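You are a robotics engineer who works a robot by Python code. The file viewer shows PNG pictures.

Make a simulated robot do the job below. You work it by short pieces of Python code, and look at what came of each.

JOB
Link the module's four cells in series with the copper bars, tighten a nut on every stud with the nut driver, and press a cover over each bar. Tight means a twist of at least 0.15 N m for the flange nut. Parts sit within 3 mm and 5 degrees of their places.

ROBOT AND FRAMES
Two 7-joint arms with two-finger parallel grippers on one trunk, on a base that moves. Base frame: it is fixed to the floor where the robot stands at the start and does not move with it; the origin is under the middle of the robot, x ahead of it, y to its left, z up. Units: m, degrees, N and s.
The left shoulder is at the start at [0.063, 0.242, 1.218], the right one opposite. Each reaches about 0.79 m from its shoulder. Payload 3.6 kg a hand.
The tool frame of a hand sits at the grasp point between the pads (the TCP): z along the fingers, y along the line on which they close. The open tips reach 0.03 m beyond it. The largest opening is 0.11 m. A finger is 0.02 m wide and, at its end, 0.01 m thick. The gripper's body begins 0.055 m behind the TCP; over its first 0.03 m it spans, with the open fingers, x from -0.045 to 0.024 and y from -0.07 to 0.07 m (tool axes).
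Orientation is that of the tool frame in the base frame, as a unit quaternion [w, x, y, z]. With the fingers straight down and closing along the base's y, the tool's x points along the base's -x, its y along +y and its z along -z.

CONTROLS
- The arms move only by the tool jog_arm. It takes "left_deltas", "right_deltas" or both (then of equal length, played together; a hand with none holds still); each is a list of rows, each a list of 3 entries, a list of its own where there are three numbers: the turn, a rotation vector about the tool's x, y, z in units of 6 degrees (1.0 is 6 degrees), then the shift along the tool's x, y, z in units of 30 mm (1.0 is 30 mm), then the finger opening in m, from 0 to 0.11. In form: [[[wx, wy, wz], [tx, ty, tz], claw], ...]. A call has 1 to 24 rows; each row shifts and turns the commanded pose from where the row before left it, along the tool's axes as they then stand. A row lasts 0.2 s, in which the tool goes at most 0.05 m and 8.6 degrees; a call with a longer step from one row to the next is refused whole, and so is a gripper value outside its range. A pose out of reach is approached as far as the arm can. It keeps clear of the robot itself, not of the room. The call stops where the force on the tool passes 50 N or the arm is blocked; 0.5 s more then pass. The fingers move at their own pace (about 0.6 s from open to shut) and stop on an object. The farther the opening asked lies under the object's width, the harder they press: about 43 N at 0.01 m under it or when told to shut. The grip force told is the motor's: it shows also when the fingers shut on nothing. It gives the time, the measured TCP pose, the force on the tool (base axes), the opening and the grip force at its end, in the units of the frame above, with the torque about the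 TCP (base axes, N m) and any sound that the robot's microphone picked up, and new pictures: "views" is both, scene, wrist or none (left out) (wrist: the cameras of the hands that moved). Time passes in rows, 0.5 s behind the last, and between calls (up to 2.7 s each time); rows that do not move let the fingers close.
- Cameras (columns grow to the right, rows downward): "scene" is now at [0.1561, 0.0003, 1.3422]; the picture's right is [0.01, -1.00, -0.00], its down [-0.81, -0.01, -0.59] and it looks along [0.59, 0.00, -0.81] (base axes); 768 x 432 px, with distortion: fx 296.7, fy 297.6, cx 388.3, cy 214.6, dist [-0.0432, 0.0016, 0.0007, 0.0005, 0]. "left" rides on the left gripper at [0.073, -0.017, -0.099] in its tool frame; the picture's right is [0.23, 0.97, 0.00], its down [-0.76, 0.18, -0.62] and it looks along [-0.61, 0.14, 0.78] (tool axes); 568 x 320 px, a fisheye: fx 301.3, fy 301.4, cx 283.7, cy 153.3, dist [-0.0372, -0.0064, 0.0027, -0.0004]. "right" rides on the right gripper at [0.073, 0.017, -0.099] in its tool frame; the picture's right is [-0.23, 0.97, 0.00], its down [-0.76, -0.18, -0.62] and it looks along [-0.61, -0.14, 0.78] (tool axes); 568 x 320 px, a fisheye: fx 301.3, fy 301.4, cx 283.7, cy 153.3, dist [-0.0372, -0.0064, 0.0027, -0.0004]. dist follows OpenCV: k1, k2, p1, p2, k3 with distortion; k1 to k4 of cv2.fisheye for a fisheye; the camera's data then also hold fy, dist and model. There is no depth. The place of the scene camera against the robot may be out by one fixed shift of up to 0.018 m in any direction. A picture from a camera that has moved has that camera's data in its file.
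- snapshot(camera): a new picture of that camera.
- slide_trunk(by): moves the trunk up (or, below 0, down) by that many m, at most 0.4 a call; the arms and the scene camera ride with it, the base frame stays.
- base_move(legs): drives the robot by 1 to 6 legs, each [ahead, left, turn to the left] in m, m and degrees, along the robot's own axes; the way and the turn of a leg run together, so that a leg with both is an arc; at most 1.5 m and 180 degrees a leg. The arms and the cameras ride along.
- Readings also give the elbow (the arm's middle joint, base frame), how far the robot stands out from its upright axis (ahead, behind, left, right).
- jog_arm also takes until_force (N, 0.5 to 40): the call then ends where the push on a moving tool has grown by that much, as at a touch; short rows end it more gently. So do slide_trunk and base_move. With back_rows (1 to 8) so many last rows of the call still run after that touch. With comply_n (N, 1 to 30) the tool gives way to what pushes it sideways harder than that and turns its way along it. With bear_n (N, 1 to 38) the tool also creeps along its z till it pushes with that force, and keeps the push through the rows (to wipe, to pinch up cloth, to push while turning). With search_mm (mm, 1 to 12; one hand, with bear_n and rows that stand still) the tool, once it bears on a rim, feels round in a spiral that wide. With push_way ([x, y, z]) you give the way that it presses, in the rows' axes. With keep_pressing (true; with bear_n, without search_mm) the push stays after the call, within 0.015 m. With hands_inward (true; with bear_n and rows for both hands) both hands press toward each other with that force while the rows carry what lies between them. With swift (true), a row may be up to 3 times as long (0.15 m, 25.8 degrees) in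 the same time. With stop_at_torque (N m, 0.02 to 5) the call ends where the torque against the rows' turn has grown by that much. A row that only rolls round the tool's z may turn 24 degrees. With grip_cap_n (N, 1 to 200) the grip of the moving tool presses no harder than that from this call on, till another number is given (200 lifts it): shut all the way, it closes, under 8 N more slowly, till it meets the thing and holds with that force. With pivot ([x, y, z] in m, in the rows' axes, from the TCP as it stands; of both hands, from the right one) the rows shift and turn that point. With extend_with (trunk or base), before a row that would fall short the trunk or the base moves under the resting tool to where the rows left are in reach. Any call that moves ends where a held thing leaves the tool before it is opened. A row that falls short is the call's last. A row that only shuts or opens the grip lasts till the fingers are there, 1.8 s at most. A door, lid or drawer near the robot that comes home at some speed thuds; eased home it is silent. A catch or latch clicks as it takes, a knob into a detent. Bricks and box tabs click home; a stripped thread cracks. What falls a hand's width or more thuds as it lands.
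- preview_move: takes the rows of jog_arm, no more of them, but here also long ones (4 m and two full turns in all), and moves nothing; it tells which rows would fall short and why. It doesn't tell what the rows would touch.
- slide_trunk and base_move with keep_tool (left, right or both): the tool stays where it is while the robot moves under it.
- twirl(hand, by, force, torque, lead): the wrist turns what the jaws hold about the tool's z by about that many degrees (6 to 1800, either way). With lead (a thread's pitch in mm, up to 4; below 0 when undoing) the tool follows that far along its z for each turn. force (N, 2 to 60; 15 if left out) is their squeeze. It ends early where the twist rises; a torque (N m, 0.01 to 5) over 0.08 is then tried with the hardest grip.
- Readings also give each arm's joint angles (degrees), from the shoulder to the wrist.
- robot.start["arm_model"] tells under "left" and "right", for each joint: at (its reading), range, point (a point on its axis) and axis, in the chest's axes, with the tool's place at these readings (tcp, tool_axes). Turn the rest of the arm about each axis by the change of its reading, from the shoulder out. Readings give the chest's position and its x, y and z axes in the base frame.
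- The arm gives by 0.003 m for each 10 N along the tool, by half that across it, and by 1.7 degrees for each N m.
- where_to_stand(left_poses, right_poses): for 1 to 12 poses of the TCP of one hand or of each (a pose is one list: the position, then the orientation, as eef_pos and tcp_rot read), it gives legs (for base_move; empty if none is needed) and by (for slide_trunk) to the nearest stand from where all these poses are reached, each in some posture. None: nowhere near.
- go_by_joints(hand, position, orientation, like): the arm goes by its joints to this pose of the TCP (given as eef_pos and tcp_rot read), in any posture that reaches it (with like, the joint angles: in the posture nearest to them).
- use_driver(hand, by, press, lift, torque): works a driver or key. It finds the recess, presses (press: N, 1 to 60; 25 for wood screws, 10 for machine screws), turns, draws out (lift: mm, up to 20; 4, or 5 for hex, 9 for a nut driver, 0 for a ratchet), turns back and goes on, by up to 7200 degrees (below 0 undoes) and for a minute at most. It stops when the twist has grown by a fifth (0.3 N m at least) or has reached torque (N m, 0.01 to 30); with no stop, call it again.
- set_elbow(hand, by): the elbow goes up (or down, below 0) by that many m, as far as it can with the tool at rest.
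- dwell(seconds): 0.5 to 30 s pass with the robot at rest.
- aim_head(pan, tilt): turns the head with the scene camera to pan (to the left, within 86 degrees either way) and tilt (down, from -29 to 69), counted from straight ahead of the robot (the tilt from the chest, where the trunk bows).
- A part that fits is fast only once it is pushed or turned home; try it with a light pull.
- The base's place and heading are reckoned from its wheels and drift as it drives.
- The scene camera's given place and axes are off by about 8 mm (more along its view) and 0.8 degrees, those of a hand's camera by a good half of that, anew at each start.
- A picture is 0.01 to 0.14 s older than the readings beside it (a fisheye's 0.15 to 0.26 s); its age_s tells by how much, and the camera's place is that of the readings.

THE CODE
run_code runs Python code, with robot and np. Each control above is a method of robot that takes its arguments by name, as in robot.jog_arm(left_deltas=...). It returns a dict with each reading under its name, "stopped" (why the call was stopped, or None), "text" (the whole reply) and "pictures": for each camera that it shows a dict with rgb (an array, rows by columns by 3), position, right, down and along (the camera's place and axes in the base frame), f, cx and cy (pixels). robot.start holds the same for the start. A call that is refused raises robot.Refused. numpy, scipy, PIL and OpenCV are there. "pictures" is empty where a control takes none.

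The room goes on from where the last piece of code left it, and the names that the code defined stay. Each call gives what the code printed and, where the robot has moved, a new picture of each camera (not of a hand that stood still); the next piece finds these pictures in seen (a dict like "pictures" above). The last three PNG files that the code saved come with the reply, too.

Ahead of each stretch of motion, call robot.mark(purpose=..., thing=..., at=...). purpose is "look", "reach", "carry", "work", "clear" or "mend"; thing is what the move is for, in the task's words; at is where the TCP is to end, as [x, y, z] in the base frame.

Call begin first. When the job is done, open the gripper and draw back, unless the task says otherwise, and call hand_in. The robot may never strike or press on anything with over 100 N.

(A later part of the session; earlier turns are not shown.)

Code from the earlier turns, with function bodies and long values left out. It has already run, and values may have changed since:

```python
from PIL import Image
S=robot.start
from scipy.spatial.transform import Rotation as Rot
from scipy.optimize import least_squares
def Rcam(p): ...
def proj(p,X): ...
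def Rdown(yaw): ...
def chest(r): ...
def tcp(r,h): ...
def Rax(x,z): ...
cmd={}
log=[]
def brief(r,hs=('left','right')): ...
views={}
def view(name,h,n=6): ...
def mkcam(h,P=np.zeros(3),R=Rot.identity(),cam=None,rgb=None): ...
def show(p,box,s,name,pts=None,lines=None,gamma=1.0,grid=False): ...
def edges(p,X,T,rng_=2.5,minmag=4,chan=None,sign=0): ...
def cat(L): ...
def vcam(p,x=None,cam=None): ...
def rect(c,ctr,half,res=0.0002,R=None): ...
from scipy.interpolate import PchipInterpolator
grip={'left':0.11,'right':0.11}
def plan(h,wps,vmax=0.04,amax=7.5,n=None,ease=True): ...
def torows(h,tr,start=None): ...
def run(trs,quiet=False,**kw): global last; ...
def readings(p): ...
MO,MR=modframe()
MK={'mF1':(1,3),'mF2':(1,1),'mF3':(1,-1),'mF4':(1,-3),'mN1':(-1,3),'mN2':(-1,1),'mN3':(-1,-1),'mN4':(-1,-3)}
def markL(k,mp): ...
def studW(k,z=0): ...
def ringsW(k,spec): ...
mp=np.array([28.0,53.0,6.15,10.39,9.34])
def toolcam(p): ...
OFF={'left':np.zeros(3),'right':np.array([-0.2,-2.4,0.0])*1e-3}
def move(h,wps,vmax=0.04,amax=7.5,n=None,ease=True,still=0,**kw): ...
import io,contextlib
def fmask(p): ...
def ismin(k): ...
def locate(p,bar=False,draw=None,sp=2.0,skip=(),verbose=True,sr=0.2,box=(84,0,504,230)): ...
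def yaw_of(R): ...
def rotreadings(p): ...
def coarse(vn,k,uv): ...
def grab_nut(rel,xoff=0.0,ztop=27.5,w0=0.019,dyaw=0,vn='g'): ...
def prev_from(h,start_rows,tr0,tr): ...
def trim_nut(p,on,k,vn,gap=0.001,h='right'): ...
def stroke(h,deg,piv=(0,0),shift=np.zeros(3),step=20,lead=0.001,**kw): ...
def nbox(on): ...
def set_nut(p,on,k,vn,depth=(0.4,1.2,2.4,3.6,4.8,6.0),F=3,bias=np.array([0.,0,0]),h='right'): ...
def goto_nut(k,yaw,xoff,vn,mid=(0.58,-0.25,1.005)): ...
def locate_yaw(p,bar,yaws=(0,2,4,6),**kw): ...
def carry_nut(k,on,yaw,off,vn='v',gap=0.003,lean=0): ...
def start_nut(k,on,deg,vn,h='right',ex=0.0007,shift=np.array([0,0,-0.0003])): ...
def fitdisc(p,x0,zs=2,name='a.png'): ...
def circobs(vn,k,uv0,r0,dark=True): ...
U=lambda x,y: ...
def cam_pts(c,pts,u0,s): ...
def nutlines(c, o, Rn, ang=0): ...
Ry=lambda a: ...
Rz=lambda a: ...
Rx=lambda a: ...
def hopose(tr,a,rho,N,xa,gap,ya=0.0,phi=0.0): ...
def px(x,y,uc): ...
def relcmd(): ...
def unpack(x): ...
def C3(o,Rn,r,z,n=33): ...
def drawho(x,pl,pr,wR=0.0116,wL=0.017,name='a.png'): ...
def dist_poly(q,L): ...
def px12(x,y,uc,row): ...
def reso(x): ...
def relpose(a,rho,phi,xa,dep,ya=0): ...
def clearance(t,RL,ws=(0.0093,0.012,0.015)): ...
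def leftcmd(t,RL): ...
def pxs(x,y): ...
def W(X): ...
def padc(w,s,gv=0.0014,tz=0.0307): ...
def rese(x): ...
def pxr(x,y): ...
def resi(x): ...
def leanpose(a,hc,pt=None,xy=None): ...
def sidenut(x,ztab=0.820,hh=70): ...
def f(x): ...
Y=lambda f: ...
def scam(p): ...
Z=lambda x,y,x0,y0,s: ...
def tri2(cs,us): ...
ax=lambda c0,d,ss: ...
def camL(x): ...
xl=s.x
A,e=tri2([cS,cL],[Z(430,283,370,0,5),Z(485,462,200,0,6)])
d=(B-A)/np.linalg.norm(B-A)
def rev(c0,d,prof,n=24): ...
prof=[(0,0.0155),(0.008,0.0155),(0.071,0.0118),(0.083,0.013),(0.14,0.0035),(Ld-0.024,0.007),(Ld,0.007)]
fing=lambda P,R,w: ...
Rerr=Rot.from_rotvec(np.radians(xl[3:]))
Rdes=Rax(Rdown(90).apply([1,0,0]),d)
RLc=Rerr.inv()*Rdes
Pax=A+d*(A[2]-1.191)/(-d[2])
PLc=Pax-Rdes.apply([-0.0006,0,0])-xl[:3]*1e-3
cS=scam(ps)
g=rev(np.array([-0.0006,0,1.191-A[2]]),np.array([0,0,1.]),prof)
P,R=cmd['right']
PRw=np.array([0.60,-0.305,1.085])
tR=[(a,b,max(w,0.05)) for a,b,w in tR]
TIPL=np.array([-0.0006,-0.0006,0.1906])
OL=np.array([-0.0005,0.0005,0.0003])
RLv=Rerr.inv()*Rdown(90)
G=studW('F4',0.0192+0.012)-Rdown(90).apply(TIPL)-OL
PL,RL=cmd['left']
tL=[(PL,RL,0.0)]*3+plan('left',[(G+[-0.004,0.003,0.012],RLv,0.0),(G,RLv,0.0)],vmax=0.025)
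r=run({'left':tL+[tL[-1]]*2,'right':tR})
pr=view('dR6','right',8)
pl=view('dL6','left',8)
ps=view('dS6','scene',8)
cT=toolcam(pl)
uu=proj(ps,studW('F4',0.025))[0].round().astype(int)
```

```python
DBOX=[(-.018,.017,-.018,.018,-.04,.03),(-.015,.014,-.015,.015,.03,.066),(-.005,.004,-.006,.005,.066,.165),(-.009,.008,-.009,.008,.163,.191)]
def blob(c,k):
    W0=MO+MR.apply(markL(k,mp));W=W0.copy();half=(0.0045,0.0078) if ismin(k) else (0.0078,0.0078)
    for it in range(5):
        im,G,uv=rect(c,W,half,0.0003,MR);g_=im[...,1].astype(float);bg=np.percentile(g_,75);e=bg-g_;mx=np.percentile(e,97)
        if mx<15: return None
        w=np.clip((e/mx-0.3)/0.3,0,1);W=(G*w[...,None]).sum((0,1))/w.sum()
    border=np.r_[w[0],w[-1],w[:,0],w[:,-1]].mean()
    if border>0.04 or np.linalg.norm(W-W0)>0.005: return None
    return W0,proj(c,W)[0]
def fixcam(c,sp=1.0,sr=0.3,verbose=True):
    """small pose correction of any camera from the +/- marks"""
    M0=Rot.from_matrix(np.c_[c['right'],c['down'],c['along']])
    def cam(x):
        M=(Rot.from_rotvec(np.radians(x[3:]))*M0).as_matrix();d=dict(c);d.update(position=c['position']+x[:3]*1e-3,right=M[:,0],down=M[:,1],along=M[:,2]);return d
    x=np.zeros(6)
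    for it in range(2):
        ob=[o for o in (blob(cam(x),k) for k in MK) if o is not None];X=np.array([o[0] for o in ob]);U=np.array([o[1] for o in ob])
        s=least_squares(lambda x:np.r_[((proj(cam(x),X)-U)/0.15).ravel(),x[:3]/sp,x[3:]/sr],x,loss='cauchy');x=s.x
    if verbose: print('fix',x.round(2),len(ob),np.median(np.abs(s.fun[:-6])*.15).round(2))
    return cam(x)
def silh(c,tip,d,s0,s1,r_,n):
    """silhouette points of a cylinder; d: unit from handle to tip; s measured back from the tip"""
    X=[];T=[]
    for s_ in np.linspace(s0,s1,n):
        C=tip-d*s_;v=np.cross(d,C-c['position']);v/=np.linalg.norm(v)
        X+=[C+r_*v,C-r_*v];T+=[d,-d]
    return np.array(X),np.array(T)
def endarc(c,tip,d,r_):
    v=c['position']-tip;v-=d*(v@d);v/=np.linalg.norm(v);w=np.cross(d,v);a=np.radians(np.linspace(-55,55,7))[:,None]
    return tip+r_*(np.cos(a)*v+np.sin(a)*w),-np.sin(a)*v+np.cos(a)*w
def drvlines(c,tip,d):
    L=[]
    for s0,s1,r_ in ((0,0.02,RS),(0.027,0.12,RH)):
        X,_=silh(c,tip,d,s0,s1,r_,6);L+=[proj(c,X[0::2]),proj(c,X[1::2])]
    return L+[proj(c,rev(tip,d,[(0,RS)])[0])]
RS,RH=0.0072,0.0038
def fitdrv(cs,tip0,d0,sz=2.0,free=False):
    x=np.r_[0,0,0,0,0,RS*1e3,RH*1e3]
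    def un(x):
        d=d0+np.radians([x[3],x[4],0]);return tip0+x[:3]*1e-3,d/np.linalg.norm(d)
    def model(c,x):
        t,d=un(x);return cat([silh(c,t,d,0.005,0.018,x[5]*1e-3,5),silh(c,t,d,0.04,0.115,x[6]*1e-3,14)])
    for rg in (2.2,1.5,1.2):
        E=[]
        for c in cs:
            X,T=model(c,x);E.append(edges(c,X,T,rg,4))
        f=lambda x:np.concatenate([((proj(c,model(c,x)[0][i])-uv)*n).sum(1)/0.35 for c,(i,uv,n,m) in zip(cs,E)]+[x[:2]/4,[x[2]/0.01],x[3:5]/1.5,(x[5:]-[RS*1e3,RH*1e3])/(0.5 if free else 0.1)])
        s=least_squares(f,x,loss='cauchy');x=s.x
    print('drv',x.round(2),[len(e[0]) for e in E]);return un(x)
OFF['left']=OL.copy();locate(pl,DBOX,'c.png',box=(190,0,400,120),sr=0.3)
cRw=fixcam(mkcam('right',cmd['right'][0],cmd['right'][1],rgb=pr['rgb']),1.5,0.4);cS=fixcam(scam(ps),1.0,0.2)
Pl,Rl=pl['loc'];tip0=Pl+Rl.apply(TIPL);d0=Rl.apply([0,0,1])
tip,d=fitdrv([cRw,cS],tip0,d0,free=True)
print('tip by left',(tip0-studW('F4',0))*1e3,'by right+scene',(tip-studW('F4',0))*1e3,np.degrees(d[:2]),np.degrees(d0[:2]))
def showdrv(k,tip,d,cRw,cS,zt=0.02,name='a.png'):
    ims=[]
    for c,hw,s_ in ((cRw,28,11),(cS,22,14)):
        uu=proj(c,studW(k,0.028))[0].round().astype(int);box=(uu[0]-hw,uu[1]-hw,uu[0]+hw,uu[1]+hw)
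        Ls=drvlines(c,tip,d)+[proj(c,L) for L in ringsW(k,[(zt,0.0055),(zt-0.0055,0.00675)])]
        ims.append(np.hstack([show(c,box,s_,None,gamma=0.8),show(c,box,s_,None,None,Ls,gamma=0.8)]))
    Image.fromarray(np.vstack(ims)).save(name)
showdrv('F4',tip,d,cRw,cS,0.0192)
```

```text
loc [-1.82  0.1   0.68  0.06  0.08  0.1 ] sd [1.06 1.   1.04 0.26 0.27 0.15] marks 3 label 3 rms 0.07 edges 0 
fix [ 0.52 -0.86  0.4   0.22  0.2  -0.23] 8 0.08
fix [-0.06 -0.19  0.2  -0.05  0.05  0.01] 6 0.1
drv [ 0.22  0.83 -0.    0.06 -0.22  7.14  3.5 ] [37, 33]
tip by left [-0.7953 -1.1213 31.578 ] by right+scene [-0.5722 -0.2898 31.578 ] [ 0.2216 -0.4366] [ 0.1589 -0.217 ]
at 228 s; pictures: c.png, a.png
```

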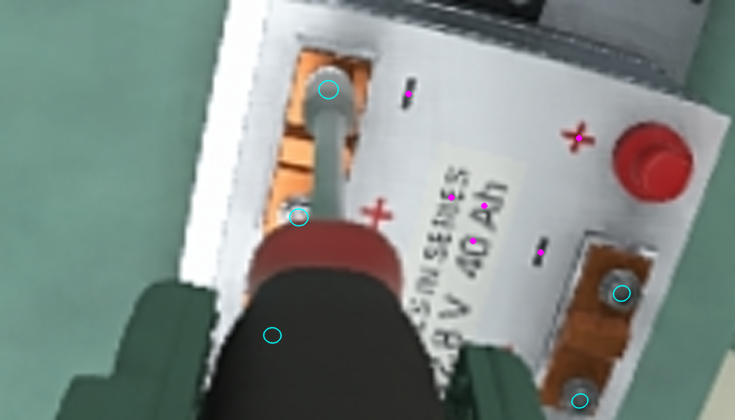

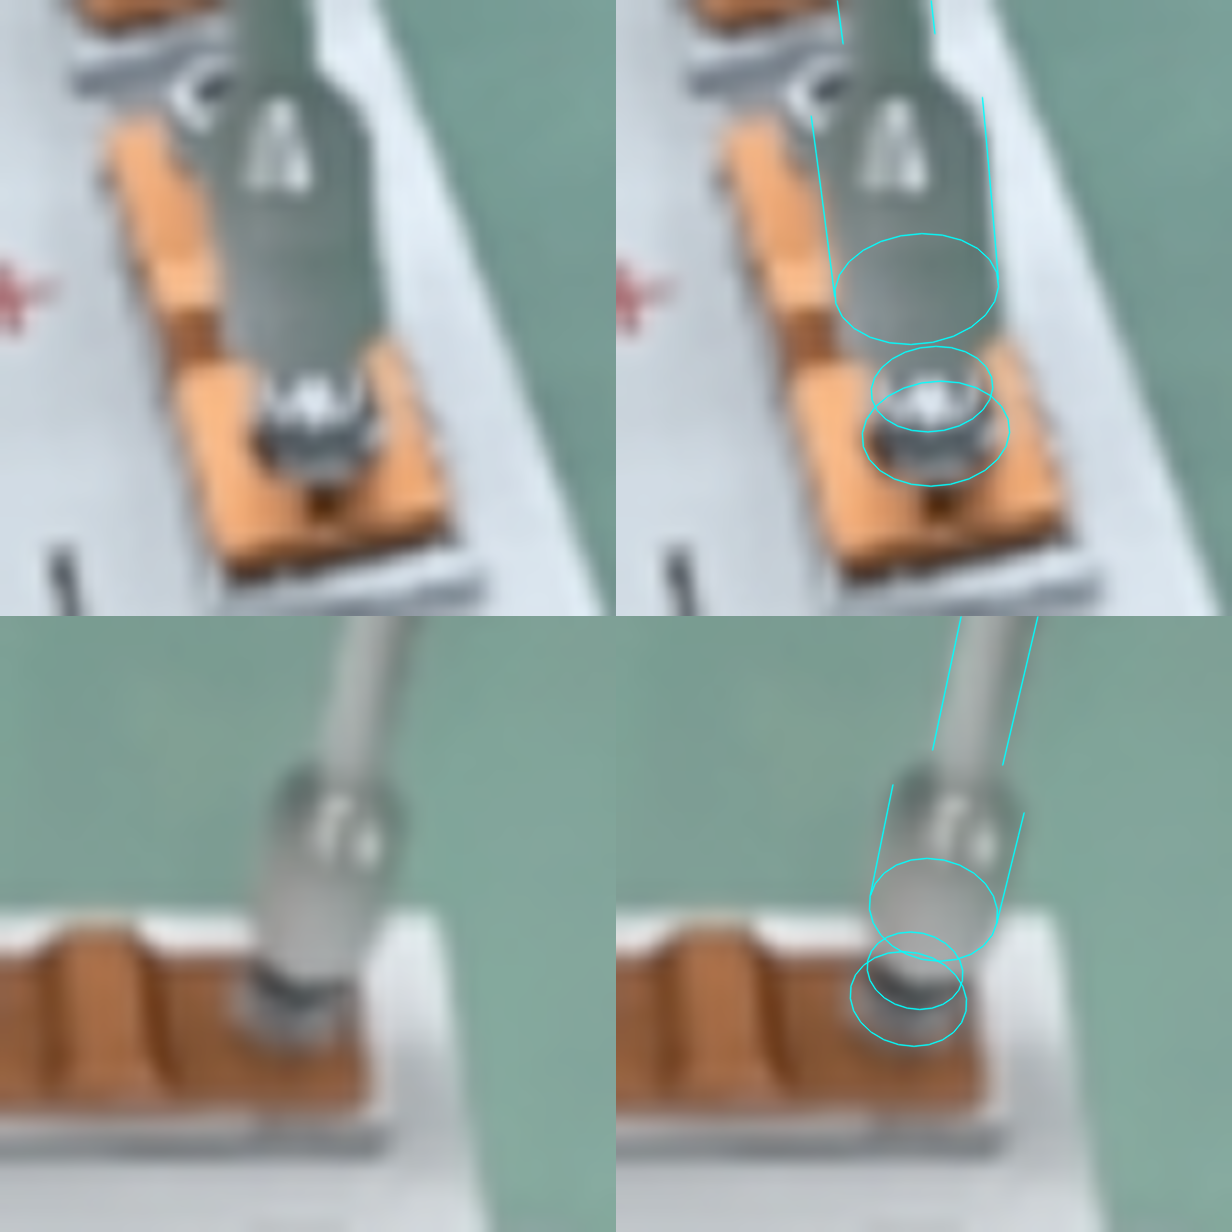

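```python
RS,RH=0.00715,0.0035
TIPL=Rl.inv().apply(tip-Pl)+[0,0,0.0044];print(TIPL*1e3)
robot.mark(purpose="work",thing="flange nut",at=list(cmd['left'][0]-[0,0,0.016]))
r=robot.use_driver(hand='left',by=1800,press=10,lift=9,torque=0.3);last=r;log.append(r)
print(r['text'])
pr=view('dR7','right',8);pl=view('dL7','left',8);ps=view('dS7','scene',8)
ims=[]
for c,hw,s_ in ((pr,28,11),(ps,22,14)):
    uu=proj(cRw if c is pr else cS,studW('F4',0.028))[0].round().astype(int);ims.append(show(c,(uu[0]-hw,uu[1]-hw,uu[0]+hw,uu[1]+hw),s_,None,gamma=0.8))
Image.fromarray(np.hstack(ims)).save('a.png')
```

```text
[ -1.4308  -0.8259 194.9975]
t: 290.4
left_eef_pos: [0.6391, -0.1766, 1.1484]
left_tcp_rot: [-0.007, 0.975, 0.22, 0.015]
left_wrist_force: [-0.5, -0.4, -1.4]
left_mean force: [0.08, 0.04, 2.85]
left_moment: [0.0, 0.01, -0.05]
left_grip_width: 0.0326
left_finger_force: 43.0
left_joint angles: [115.6, -2.5, -89.5, 76.9, -112.4, 116.3, 66.6]
left_elbow: [0.5571, 0.0956, 1.3129]
right_eef_pos: [0.6009, -0.304, 1.0859]
right_tcp_rot: [-0.492, 0.512, 0.506, 0.49]
right_wrist_force: [0.1, 0.3, 0.1]
right_mean force: [0.02, -0.04, 0.04]
right_moment: [0.0, -0.03, 0.01]
right_grip_width: 0.09
right_finger_force: 0.0
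right_joint angles: [21.7, 56.7, -15.8, 111.3, 162.8, -75.7, 126.4]
right_elbow: [0.3336, -0.6014, 1.0477]
trunk travel left (down, up): [-0.327, 0.436]
robot x, y, heading: [0.2018, -0.1042, 0.1]
stands out: [0.523, 0.321, 0.297, 0.576]
chest position: [0.2437, -0.102, 1.2146]
chest axes: [[0.9922, -0.0013, -0.1245], [0.0013, 1.0, 0.0002], [0.1245, -0.0004, 0.9922]]
head pan, tilt: [0.4, 53.8]
turned: 0.0
stopped: the bit has found no recess
at 290 s; pictures: scene, left, a.png
```

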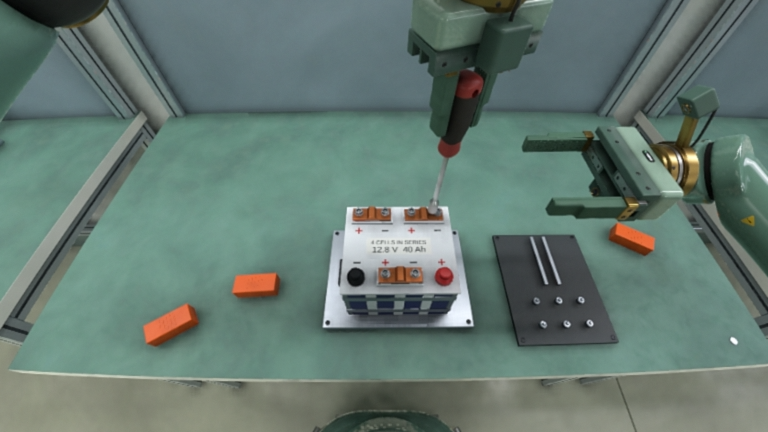

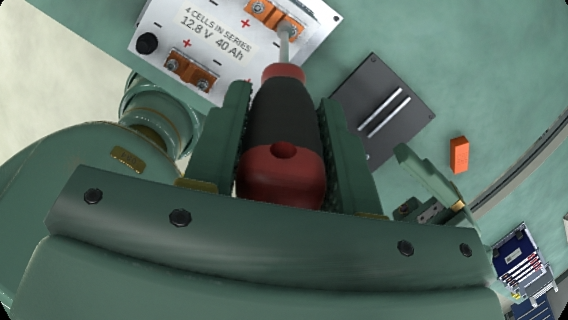

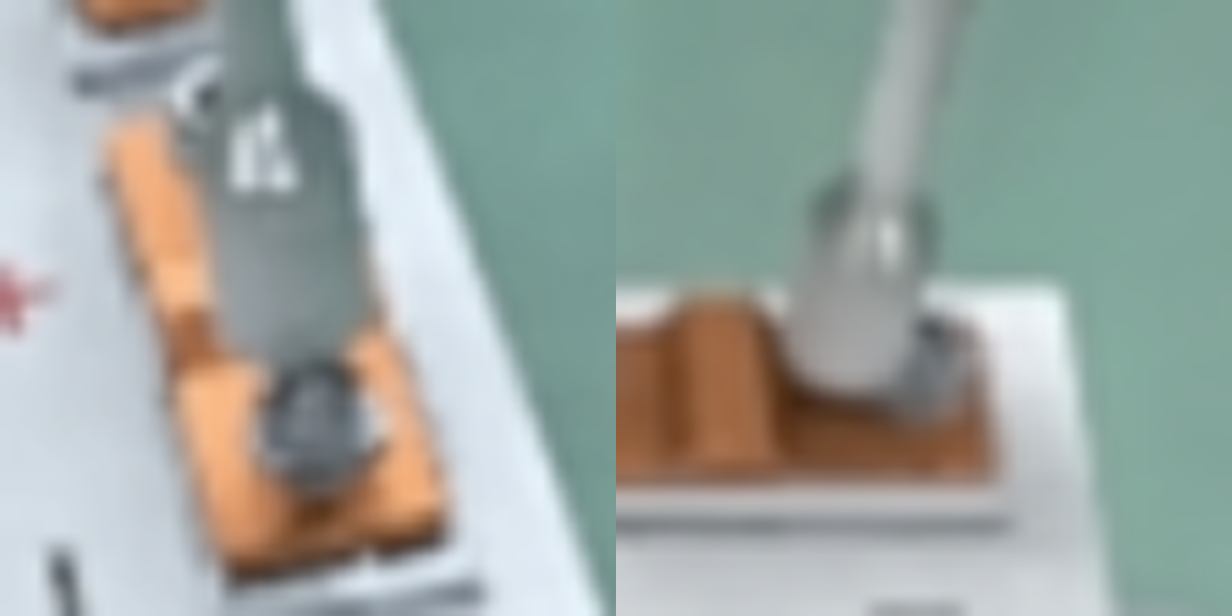

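```python
ch=chest(r)
for h in ('left',):
    Pm=readings(pl).mean(0);Rm=Rot.concatenate(rotreadings(pl)).mean();cmd[h]=(Pm,Rm);pl['cmd']=cmd[h]
print(Pm,yaw_of(Rm),np.degrees(Rm.apply([0,0,1])[:2]))
OFF['left']=np.zeros(3);locate(pl,DBOX,None,sr=0.3)
cRw=fixcam(mkcam('right',cmd['right'][0],cmd['right'][1],rgb=pr['rgb']),1.5,0.4)
def scam(p):
    d=dict(vcam(views['s1']));s1=views['s1'];d['rgb']=p['rgb'];d.pop('_sp',None)
    dR=Rot.from_matrix(Rcam(p))*Rot.from_matrix(Rcam(s1)).inv()
    d['position']=p['position']+dR.apply(d['position']-s1['position'])
    for k in ('right','down','along'): d[k]=dR.apply(d[k])
    return d
cS=fixcam(scam(ps),1.5,0.3)
Pl,Rl=pl['loc'];tip0=Pl+Rl.apply(TIPL);d0=Rl.apply([0,0,1])
tip,d=fitdrv([cRw,cS],tip0,d0)
print('tip by left',(tip0-studW('F4',0))*1e3,'by right+scene',(tip-studW('F4',0))*1e3,np.degrees(d[:2]),np.degrees(d0[:2]))
showdrv('F4',tip,d,cRw,cS,0.017)
ims=[show(toolcam(views[k]),(235,0,335,215),5,None,None,[proj(cT,q) for q in g],gamma=0.8) for k in ('dL6','dL7')]
Image.fromarray(np.hstack(ims)).save('b.png')
```

```text
[ 0.6386 -0.177   1.1487] -154.60872911236925 [1.4459 1.2176]
loc [ 0.84 -0.62  1.81 -0.05 -0.05  0.08] sd [0.93 0.91 0.78 0.23 0.25 0.11] marks 4 label 12 rms 0.09 edges 13 0.11
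fix [ 0.24 -0.73  0.84  0.17  0.17 -0.29] 8 0.06
fix [-0.19 -0.11  1.57 -0.04  0.07  0.01] 6 0.08
drv [0.37 0.09 0.   0.24 0.32 7.25 3.44] [38, 32]
tip by left [-0.2952  8.9707 20.7745] by right+scene [ 0.0743  9.0613 20.7745] [1.7341 1.4868] [1.4925 1.1658]
at 290 s; pictures: a.png, b.png
```

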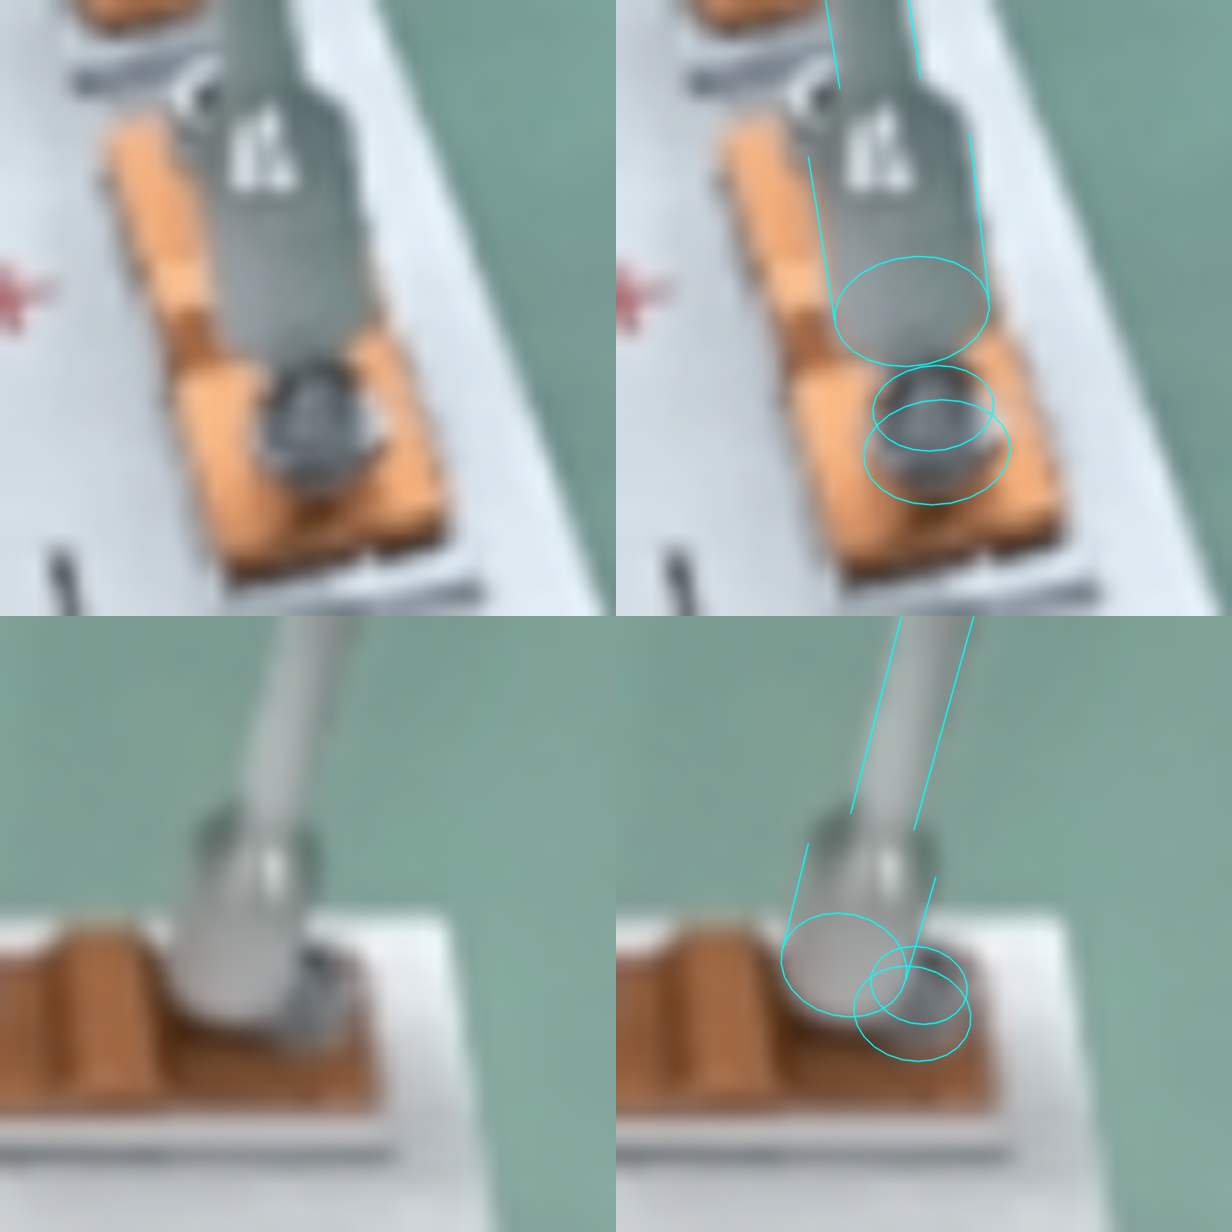

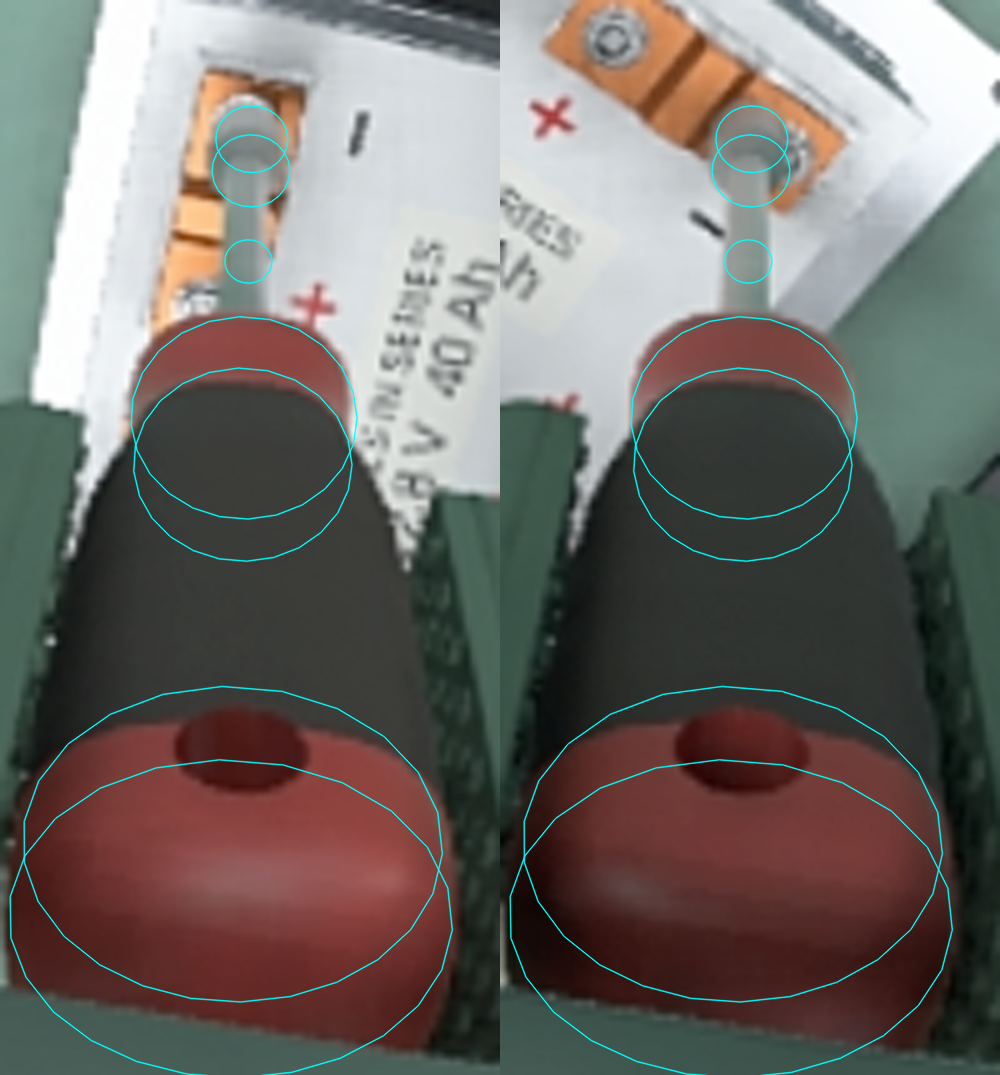

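```python
Pl,Rl=pl['loc'];cmd['left']=(Pl+(tip-tip0),Rl);grip['left']=0.0   # bookkeeping in vision terms from here on
def tipW(h='left'): return cmd[h][0]+cmd[h][1].apply(TIPL)
def Rdrv(yaw): return Rdown(yaw)*Rot.from_rotvec([TIPL[1]/0.195*0.5,-TIPL[0]/0.195*0.5,0])
def spin(yaw1,tips,step=22,R1=None):
    """roll to yaw1 (signed path from the present yaw) while the tip follows the polyline 'tips'"""
    P,R=cmd['left'];y0=YAW[0];n=max(int(np.ceil(abs(yaw1-y0)/step))-1,0)
    v=np.array([0.5]+[1]*n+[0.5]);f=np.cumsum(v)/v.sum();pts=np.array([tipW()]+list(tips))
    ip=PchipInterpolator(np.linspace(0,1,len(pts)),pts);Rw=R*Rdrv(y0).inv();out=[]
    for a in f:
        Q=Rot.from_rotvec(Rw.as_rotvec()*(1-a))*Rdrv(y0+a*(yaw1-y0));out.append((ip(a)-Q.apply(TIPL),Q,0.0))
    return out
YAW=[yaw_of(Rl)%360];print(YAW)
T0=tipW();G=studW('F4',0.0225)
t=spin(295,[T0+[0,-0.002,0.004],G+[0,0.002,0.003],G],step=18)
print(robot.preview_move(left_deltas=torows('left',t))['text'])
def look(k,vn,zt=0.02,name='a.png',sync=True):
    global cRw,cS
    pr=view(vn+'r','right',4);ps=view(vn+'s','scene',4)
    cRw=fixcam(mkcam('right',cmd['right'][0],cmd['right'][1],rgb=pr['rgb']),1.5,0.4,False);cS=fixcam(scam(ps),1.5,0.3,False)
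    t0=tipW();d0=cmd['left'][1].apply([0,0,1]);zr=tcp(last,'left')[0][2]-0.195
    with contextlib.redirect_stdout(io.StringIO()): tip,d=fitdrv([cRw,cS],t0,d0)
    print('tip-stud',((tip-studW(k,0))*1e3).round(1),'book',((t0-studW(k,0))*1e3).round(1),'z read',round((zr-MO[2])*1e3,1),'lean',np.degrees(d[:2]).round(2))
    if name: showdrv(k,tip,d,cRw,cS,zt,name)
    return tip,d
```

```text
[np.float64(205.47597769488638)]
every row is in reach
at 290 s; pictures: scene
```

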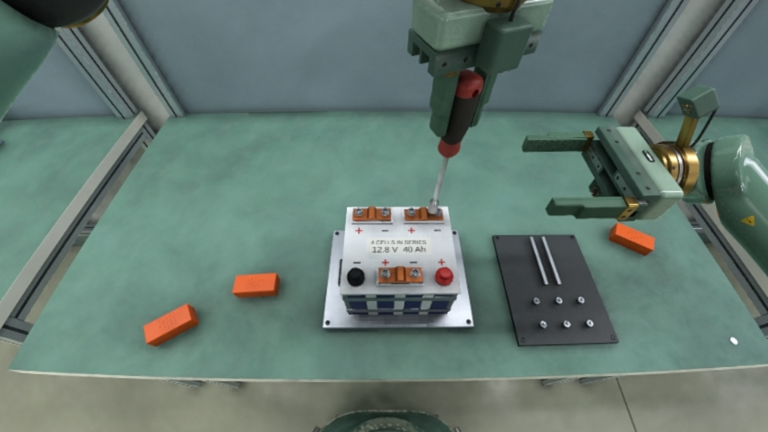

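```python
TIPC=TIPL.copy();TIPL=np.array([-0.0008,-0.0008,0.195]);Rdrv=Rdown
cmd['left']=(tip-Rl.apply(TIPL),Rl)
t=spin(295,[T0+[0,-0.002,0.004],G+[0,0.002,0.003],G],step=18)
robot.mark(purpose="mend",thing="flange nut",at=list(t[-1][0]))
r=run({'left':t+[t[-1]]});YAW[0]=295
tip,d=look('F4','d8',0.018)
```

```text
Traceback (most recent call last):
  File "code139", line 5, in <module>
    r=run({'left':t+[t[-1]]});YAW[0]=295
  File "code16", line 34, in run
    r=robot.jog_arm(**args,**kw);last=r;log.append(r)
Refused: row 2 steps farther than a row can; nothing moved
at 290 s; pictures: scene
```

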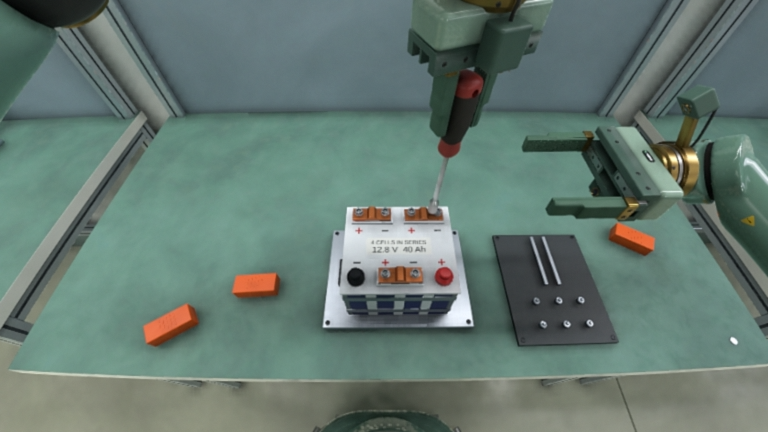

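```python
P,R=cmd['left'];y0=YAW[0];Rw=R*Rdown(y0).inv();t=[]
for yw,f_,tp in [(y0+4,0.5,T0+[0,-0.001,0.003]),(y0+12,0,T0+[0,-0.004,0.0045]),(y0+32,0,T0+[0,-0.0065,0.0045]),(y0+54,0,G+[0,0.001,0.002]),(y0+76,0,G+[0,0,0.001]),(295,0,G),(295,0,G)]:
    Q=Rot.from_rotvec(Rw.as_rotvec()*f_)*Rdown(yw);t.append((tp-Q.apply(TIPL),Q,0.0))
r=run({'left':t});YAW[0]=295
tip,d=look('F4','d8',0.018)
```

```text
Traceback (most recent call last):
  File "code140", line 4, in <module>
    r=run({'left':t});YAW[0]=295
  File "code16", line 34, in run
    r=robot.jog_arm(**args,**kw);last=r;log.append(r)
Refused: row 3 steps farther than a row can; nothing moved
at 290 s; pictures: scene
```

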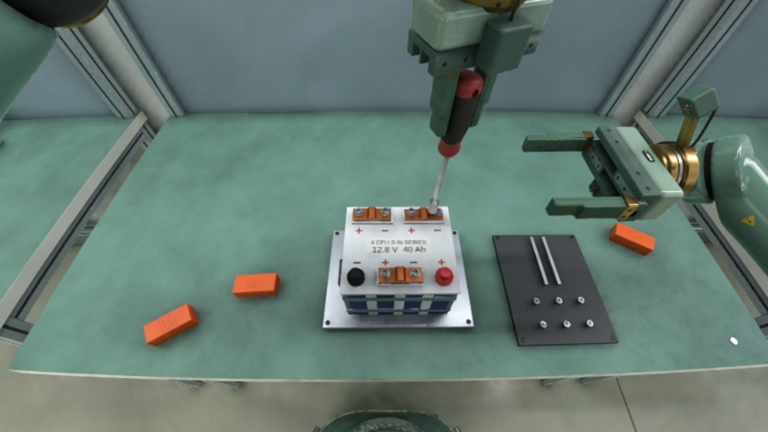

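```python
r=run({'left':t},swift=True);YAW[0]=295
tip,d=look('F4','d8',0.018)
```

```text
t 292.0 stopped None
left [ 0.6432 -0.1815  1.1508] | meas-cmd [-0.4 -0.1 -1.5] mm [ 0.2  0.  -0.1] deg F [0.3, 0.1, -1.1] M [0.02, -0.02, 0.01] w 0.0326 gf 43.0 q [110.7, -3.5, -83.0, 74.3, -121.6, 123.7, 151.4]
   left joints allow a turn about the tool's z of : [320.0, -40.0]
tip-stud [-0.1 -0.1 22.5] book [ 0.   0.  22.5] z read 21.0 lean [-0.37  0.22]
at 292 s; pictures: scene, left, a.png
```

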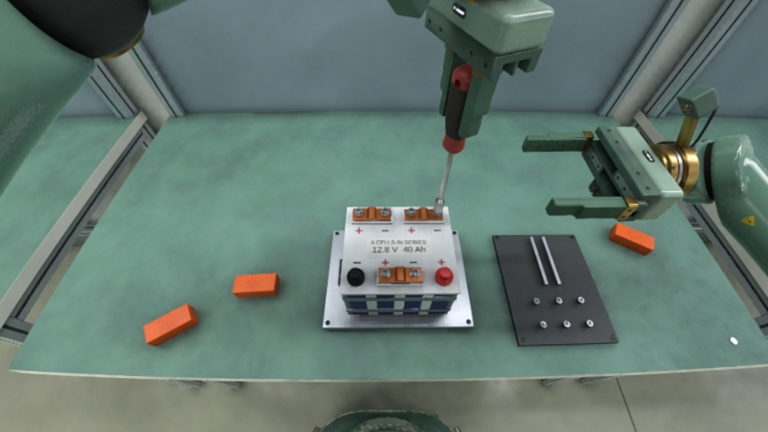

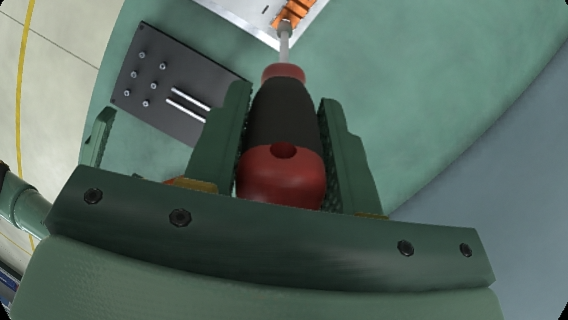

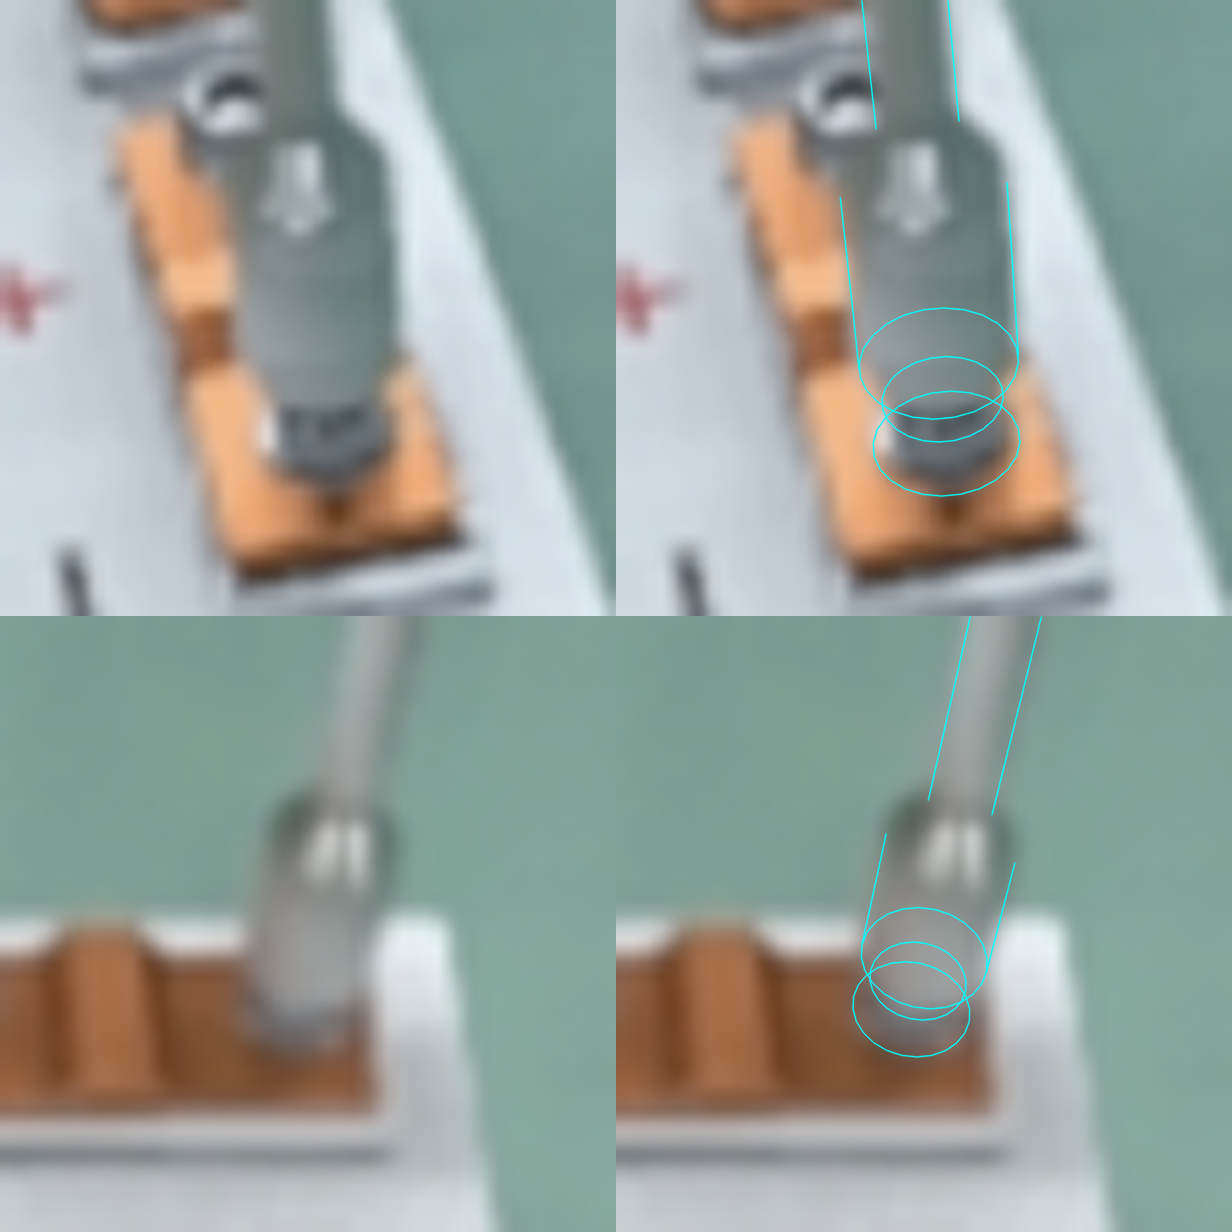

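```python
def roll(degs,**kw):
    """pure rolls about the tool's z"""
    global last
    rows=[[[0,0,float(a)/6],[0,0,0],0.0] for a in degs]
    r=robot.jog_arm(left_deltas=rows,**kw);last=r;log.append(r);return r
robot.mark(purpose="work",thing="flange nut",at=list(cmd['left'][0]-[0,0,0.008]))
r=roll([0,4]+[8]*11+[4],bear_n=5,stop_at_torque=0.15)
print(r['text'])
P,R=tcp(r,'left');print('tip z',(P[2]-0.195-MO[2])*1e3,'yaw',yaw_of(R)%360)
cmd['left']=(np.r_[cmd['left'][0][:2],P[2]+0.0012],Rdown(295-96));YAW[0]=295-96
tip,d=look('F4','d9',0.0185)
```

```text
t: 295.3
left_eef_pos: [0.6437, -0.1827, 1.1433]
left_tcp_rot: [0.0, 0.987, 0.164, 0.001]
left_wrist_force: [0.4, -1.3, -1.1]
left_moment: [-0.13, -0.04, 0.0]
left_grip_width: 0.0326
left_finger_force: 42.5
left_joint angles: [115.9, -3.0, -91.3, 75.0, -108.6, 113.2, 60.1]
left_elbow: [0.5579, 0.093, 1.3123]
right_eef_pos: [0.6009, -0.3044, 1.0859]
right_tcp_rot: [-0.492, 0.512, 0.506, 0.49]
right_wrist_force: [1.1, -1.0, -0.3]
right_moment: [0.01, -0.03, -0.01]
right_grip_width: 0.09
right_finger_force: 0.0
right_joint angles: [21.7, 56.7, -15.8, 111.3, 162.8, -75.7, 126.4]
right_elbow: [0.3336, -0.6014, 1.0477]
left joints allow a turn about the tool's z of: [230.0, -130.0]
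trunk travel left (down, up): [-0.327, 0.436]
robot x, y, heading: [0.2018, -0.1043, 0.1]
stands out: [0.535, 0.321, 0.297, 0.576]
chest position: [0.2435, -0.1024, 1.2146]
chest axes: [[0.9922, -0.0013, -0.1244], [0.0013, 1.0, 0.0006], [0.1244, -0.0007, 0.9922]]
head pan, tilt: [0.4, 53.8]
tip z 13.495066451433946 yaw 198.86817678513322
tip-stud [-0.2  0.3 14.7] book [-0.6  1.6 14.7] z read 13.5 lean [0.33 0.24]
at 295 s; pictures: scene, left, a.png
```

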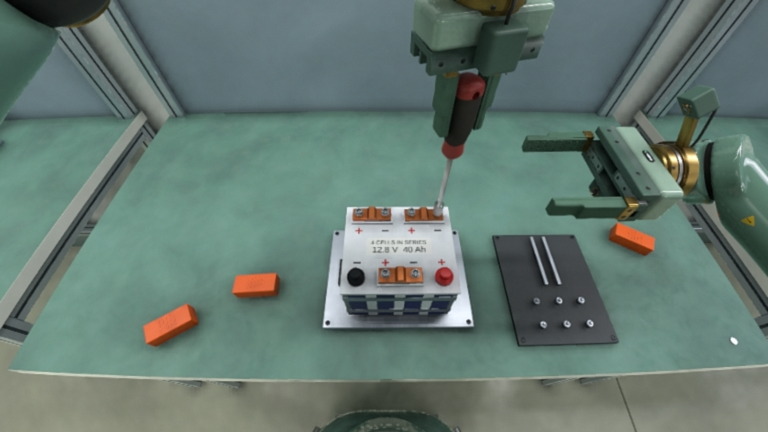

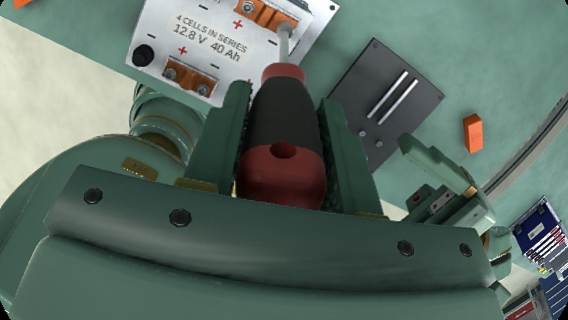

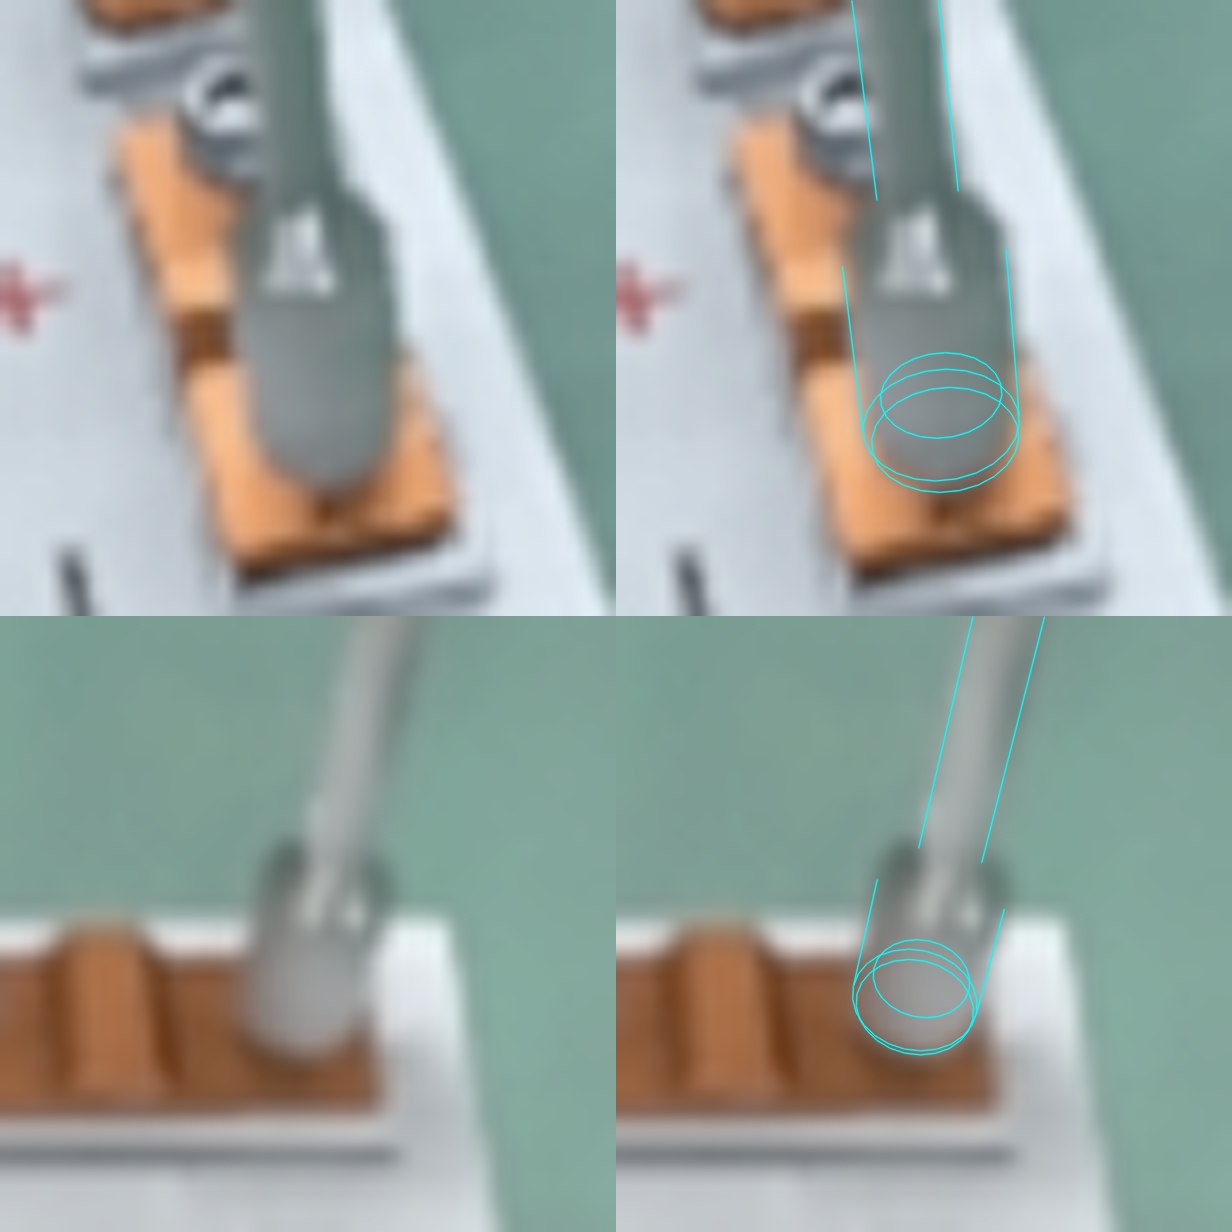

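```python
def rep(r):
    P,R=tcp(r,'left');extra={k:r[k] for k in r if k not in S and k not in ('text','pictures') and 'allow' not in k and 'right_' not in k}
    print('t',r['t'],'tip z %.1f'%((P[2]-0.195-MO[2])*1e3),'yaw %.1f'%(yaw_of(R)%360),'F',r['left_wrist_force'],'M',r['left_moment'],'q',r['left_joint angles'],r.get("left joints allow a turn about the tool's z of"),r['stopped'],extra)
r=roll([9]+[18]*11+[9],bear_n=5,stop_at_torque=0.15);rep(r)
P,R=tcp(r,'left');YAW[0]=199-216 if not r['stopped'] else yaw_of(R)
cmd['left']=(np.r_[cmd['left'][0][:2],P[2]+0.0012],Rdown(YAW[0]))
tip,d=look('F4','d10',0.018)
```

```text
t 298.4 tip z 12.3 yaw 342.8 F [-0.1, -0.5, 3.2] M [-0.08, 0.05, 0.05] q [122.6, -3.2, -100.5, 75.5, -94.3, 103.2, -154.2] [10.0, -330.0] None {}
tip-stud [-0.2 -0.  13.5] book [ 0.9  0.1 13.5] z read 12.3 lean [-0.46 -0.48]
at 298 s; pictures: scene, left, a.png
```

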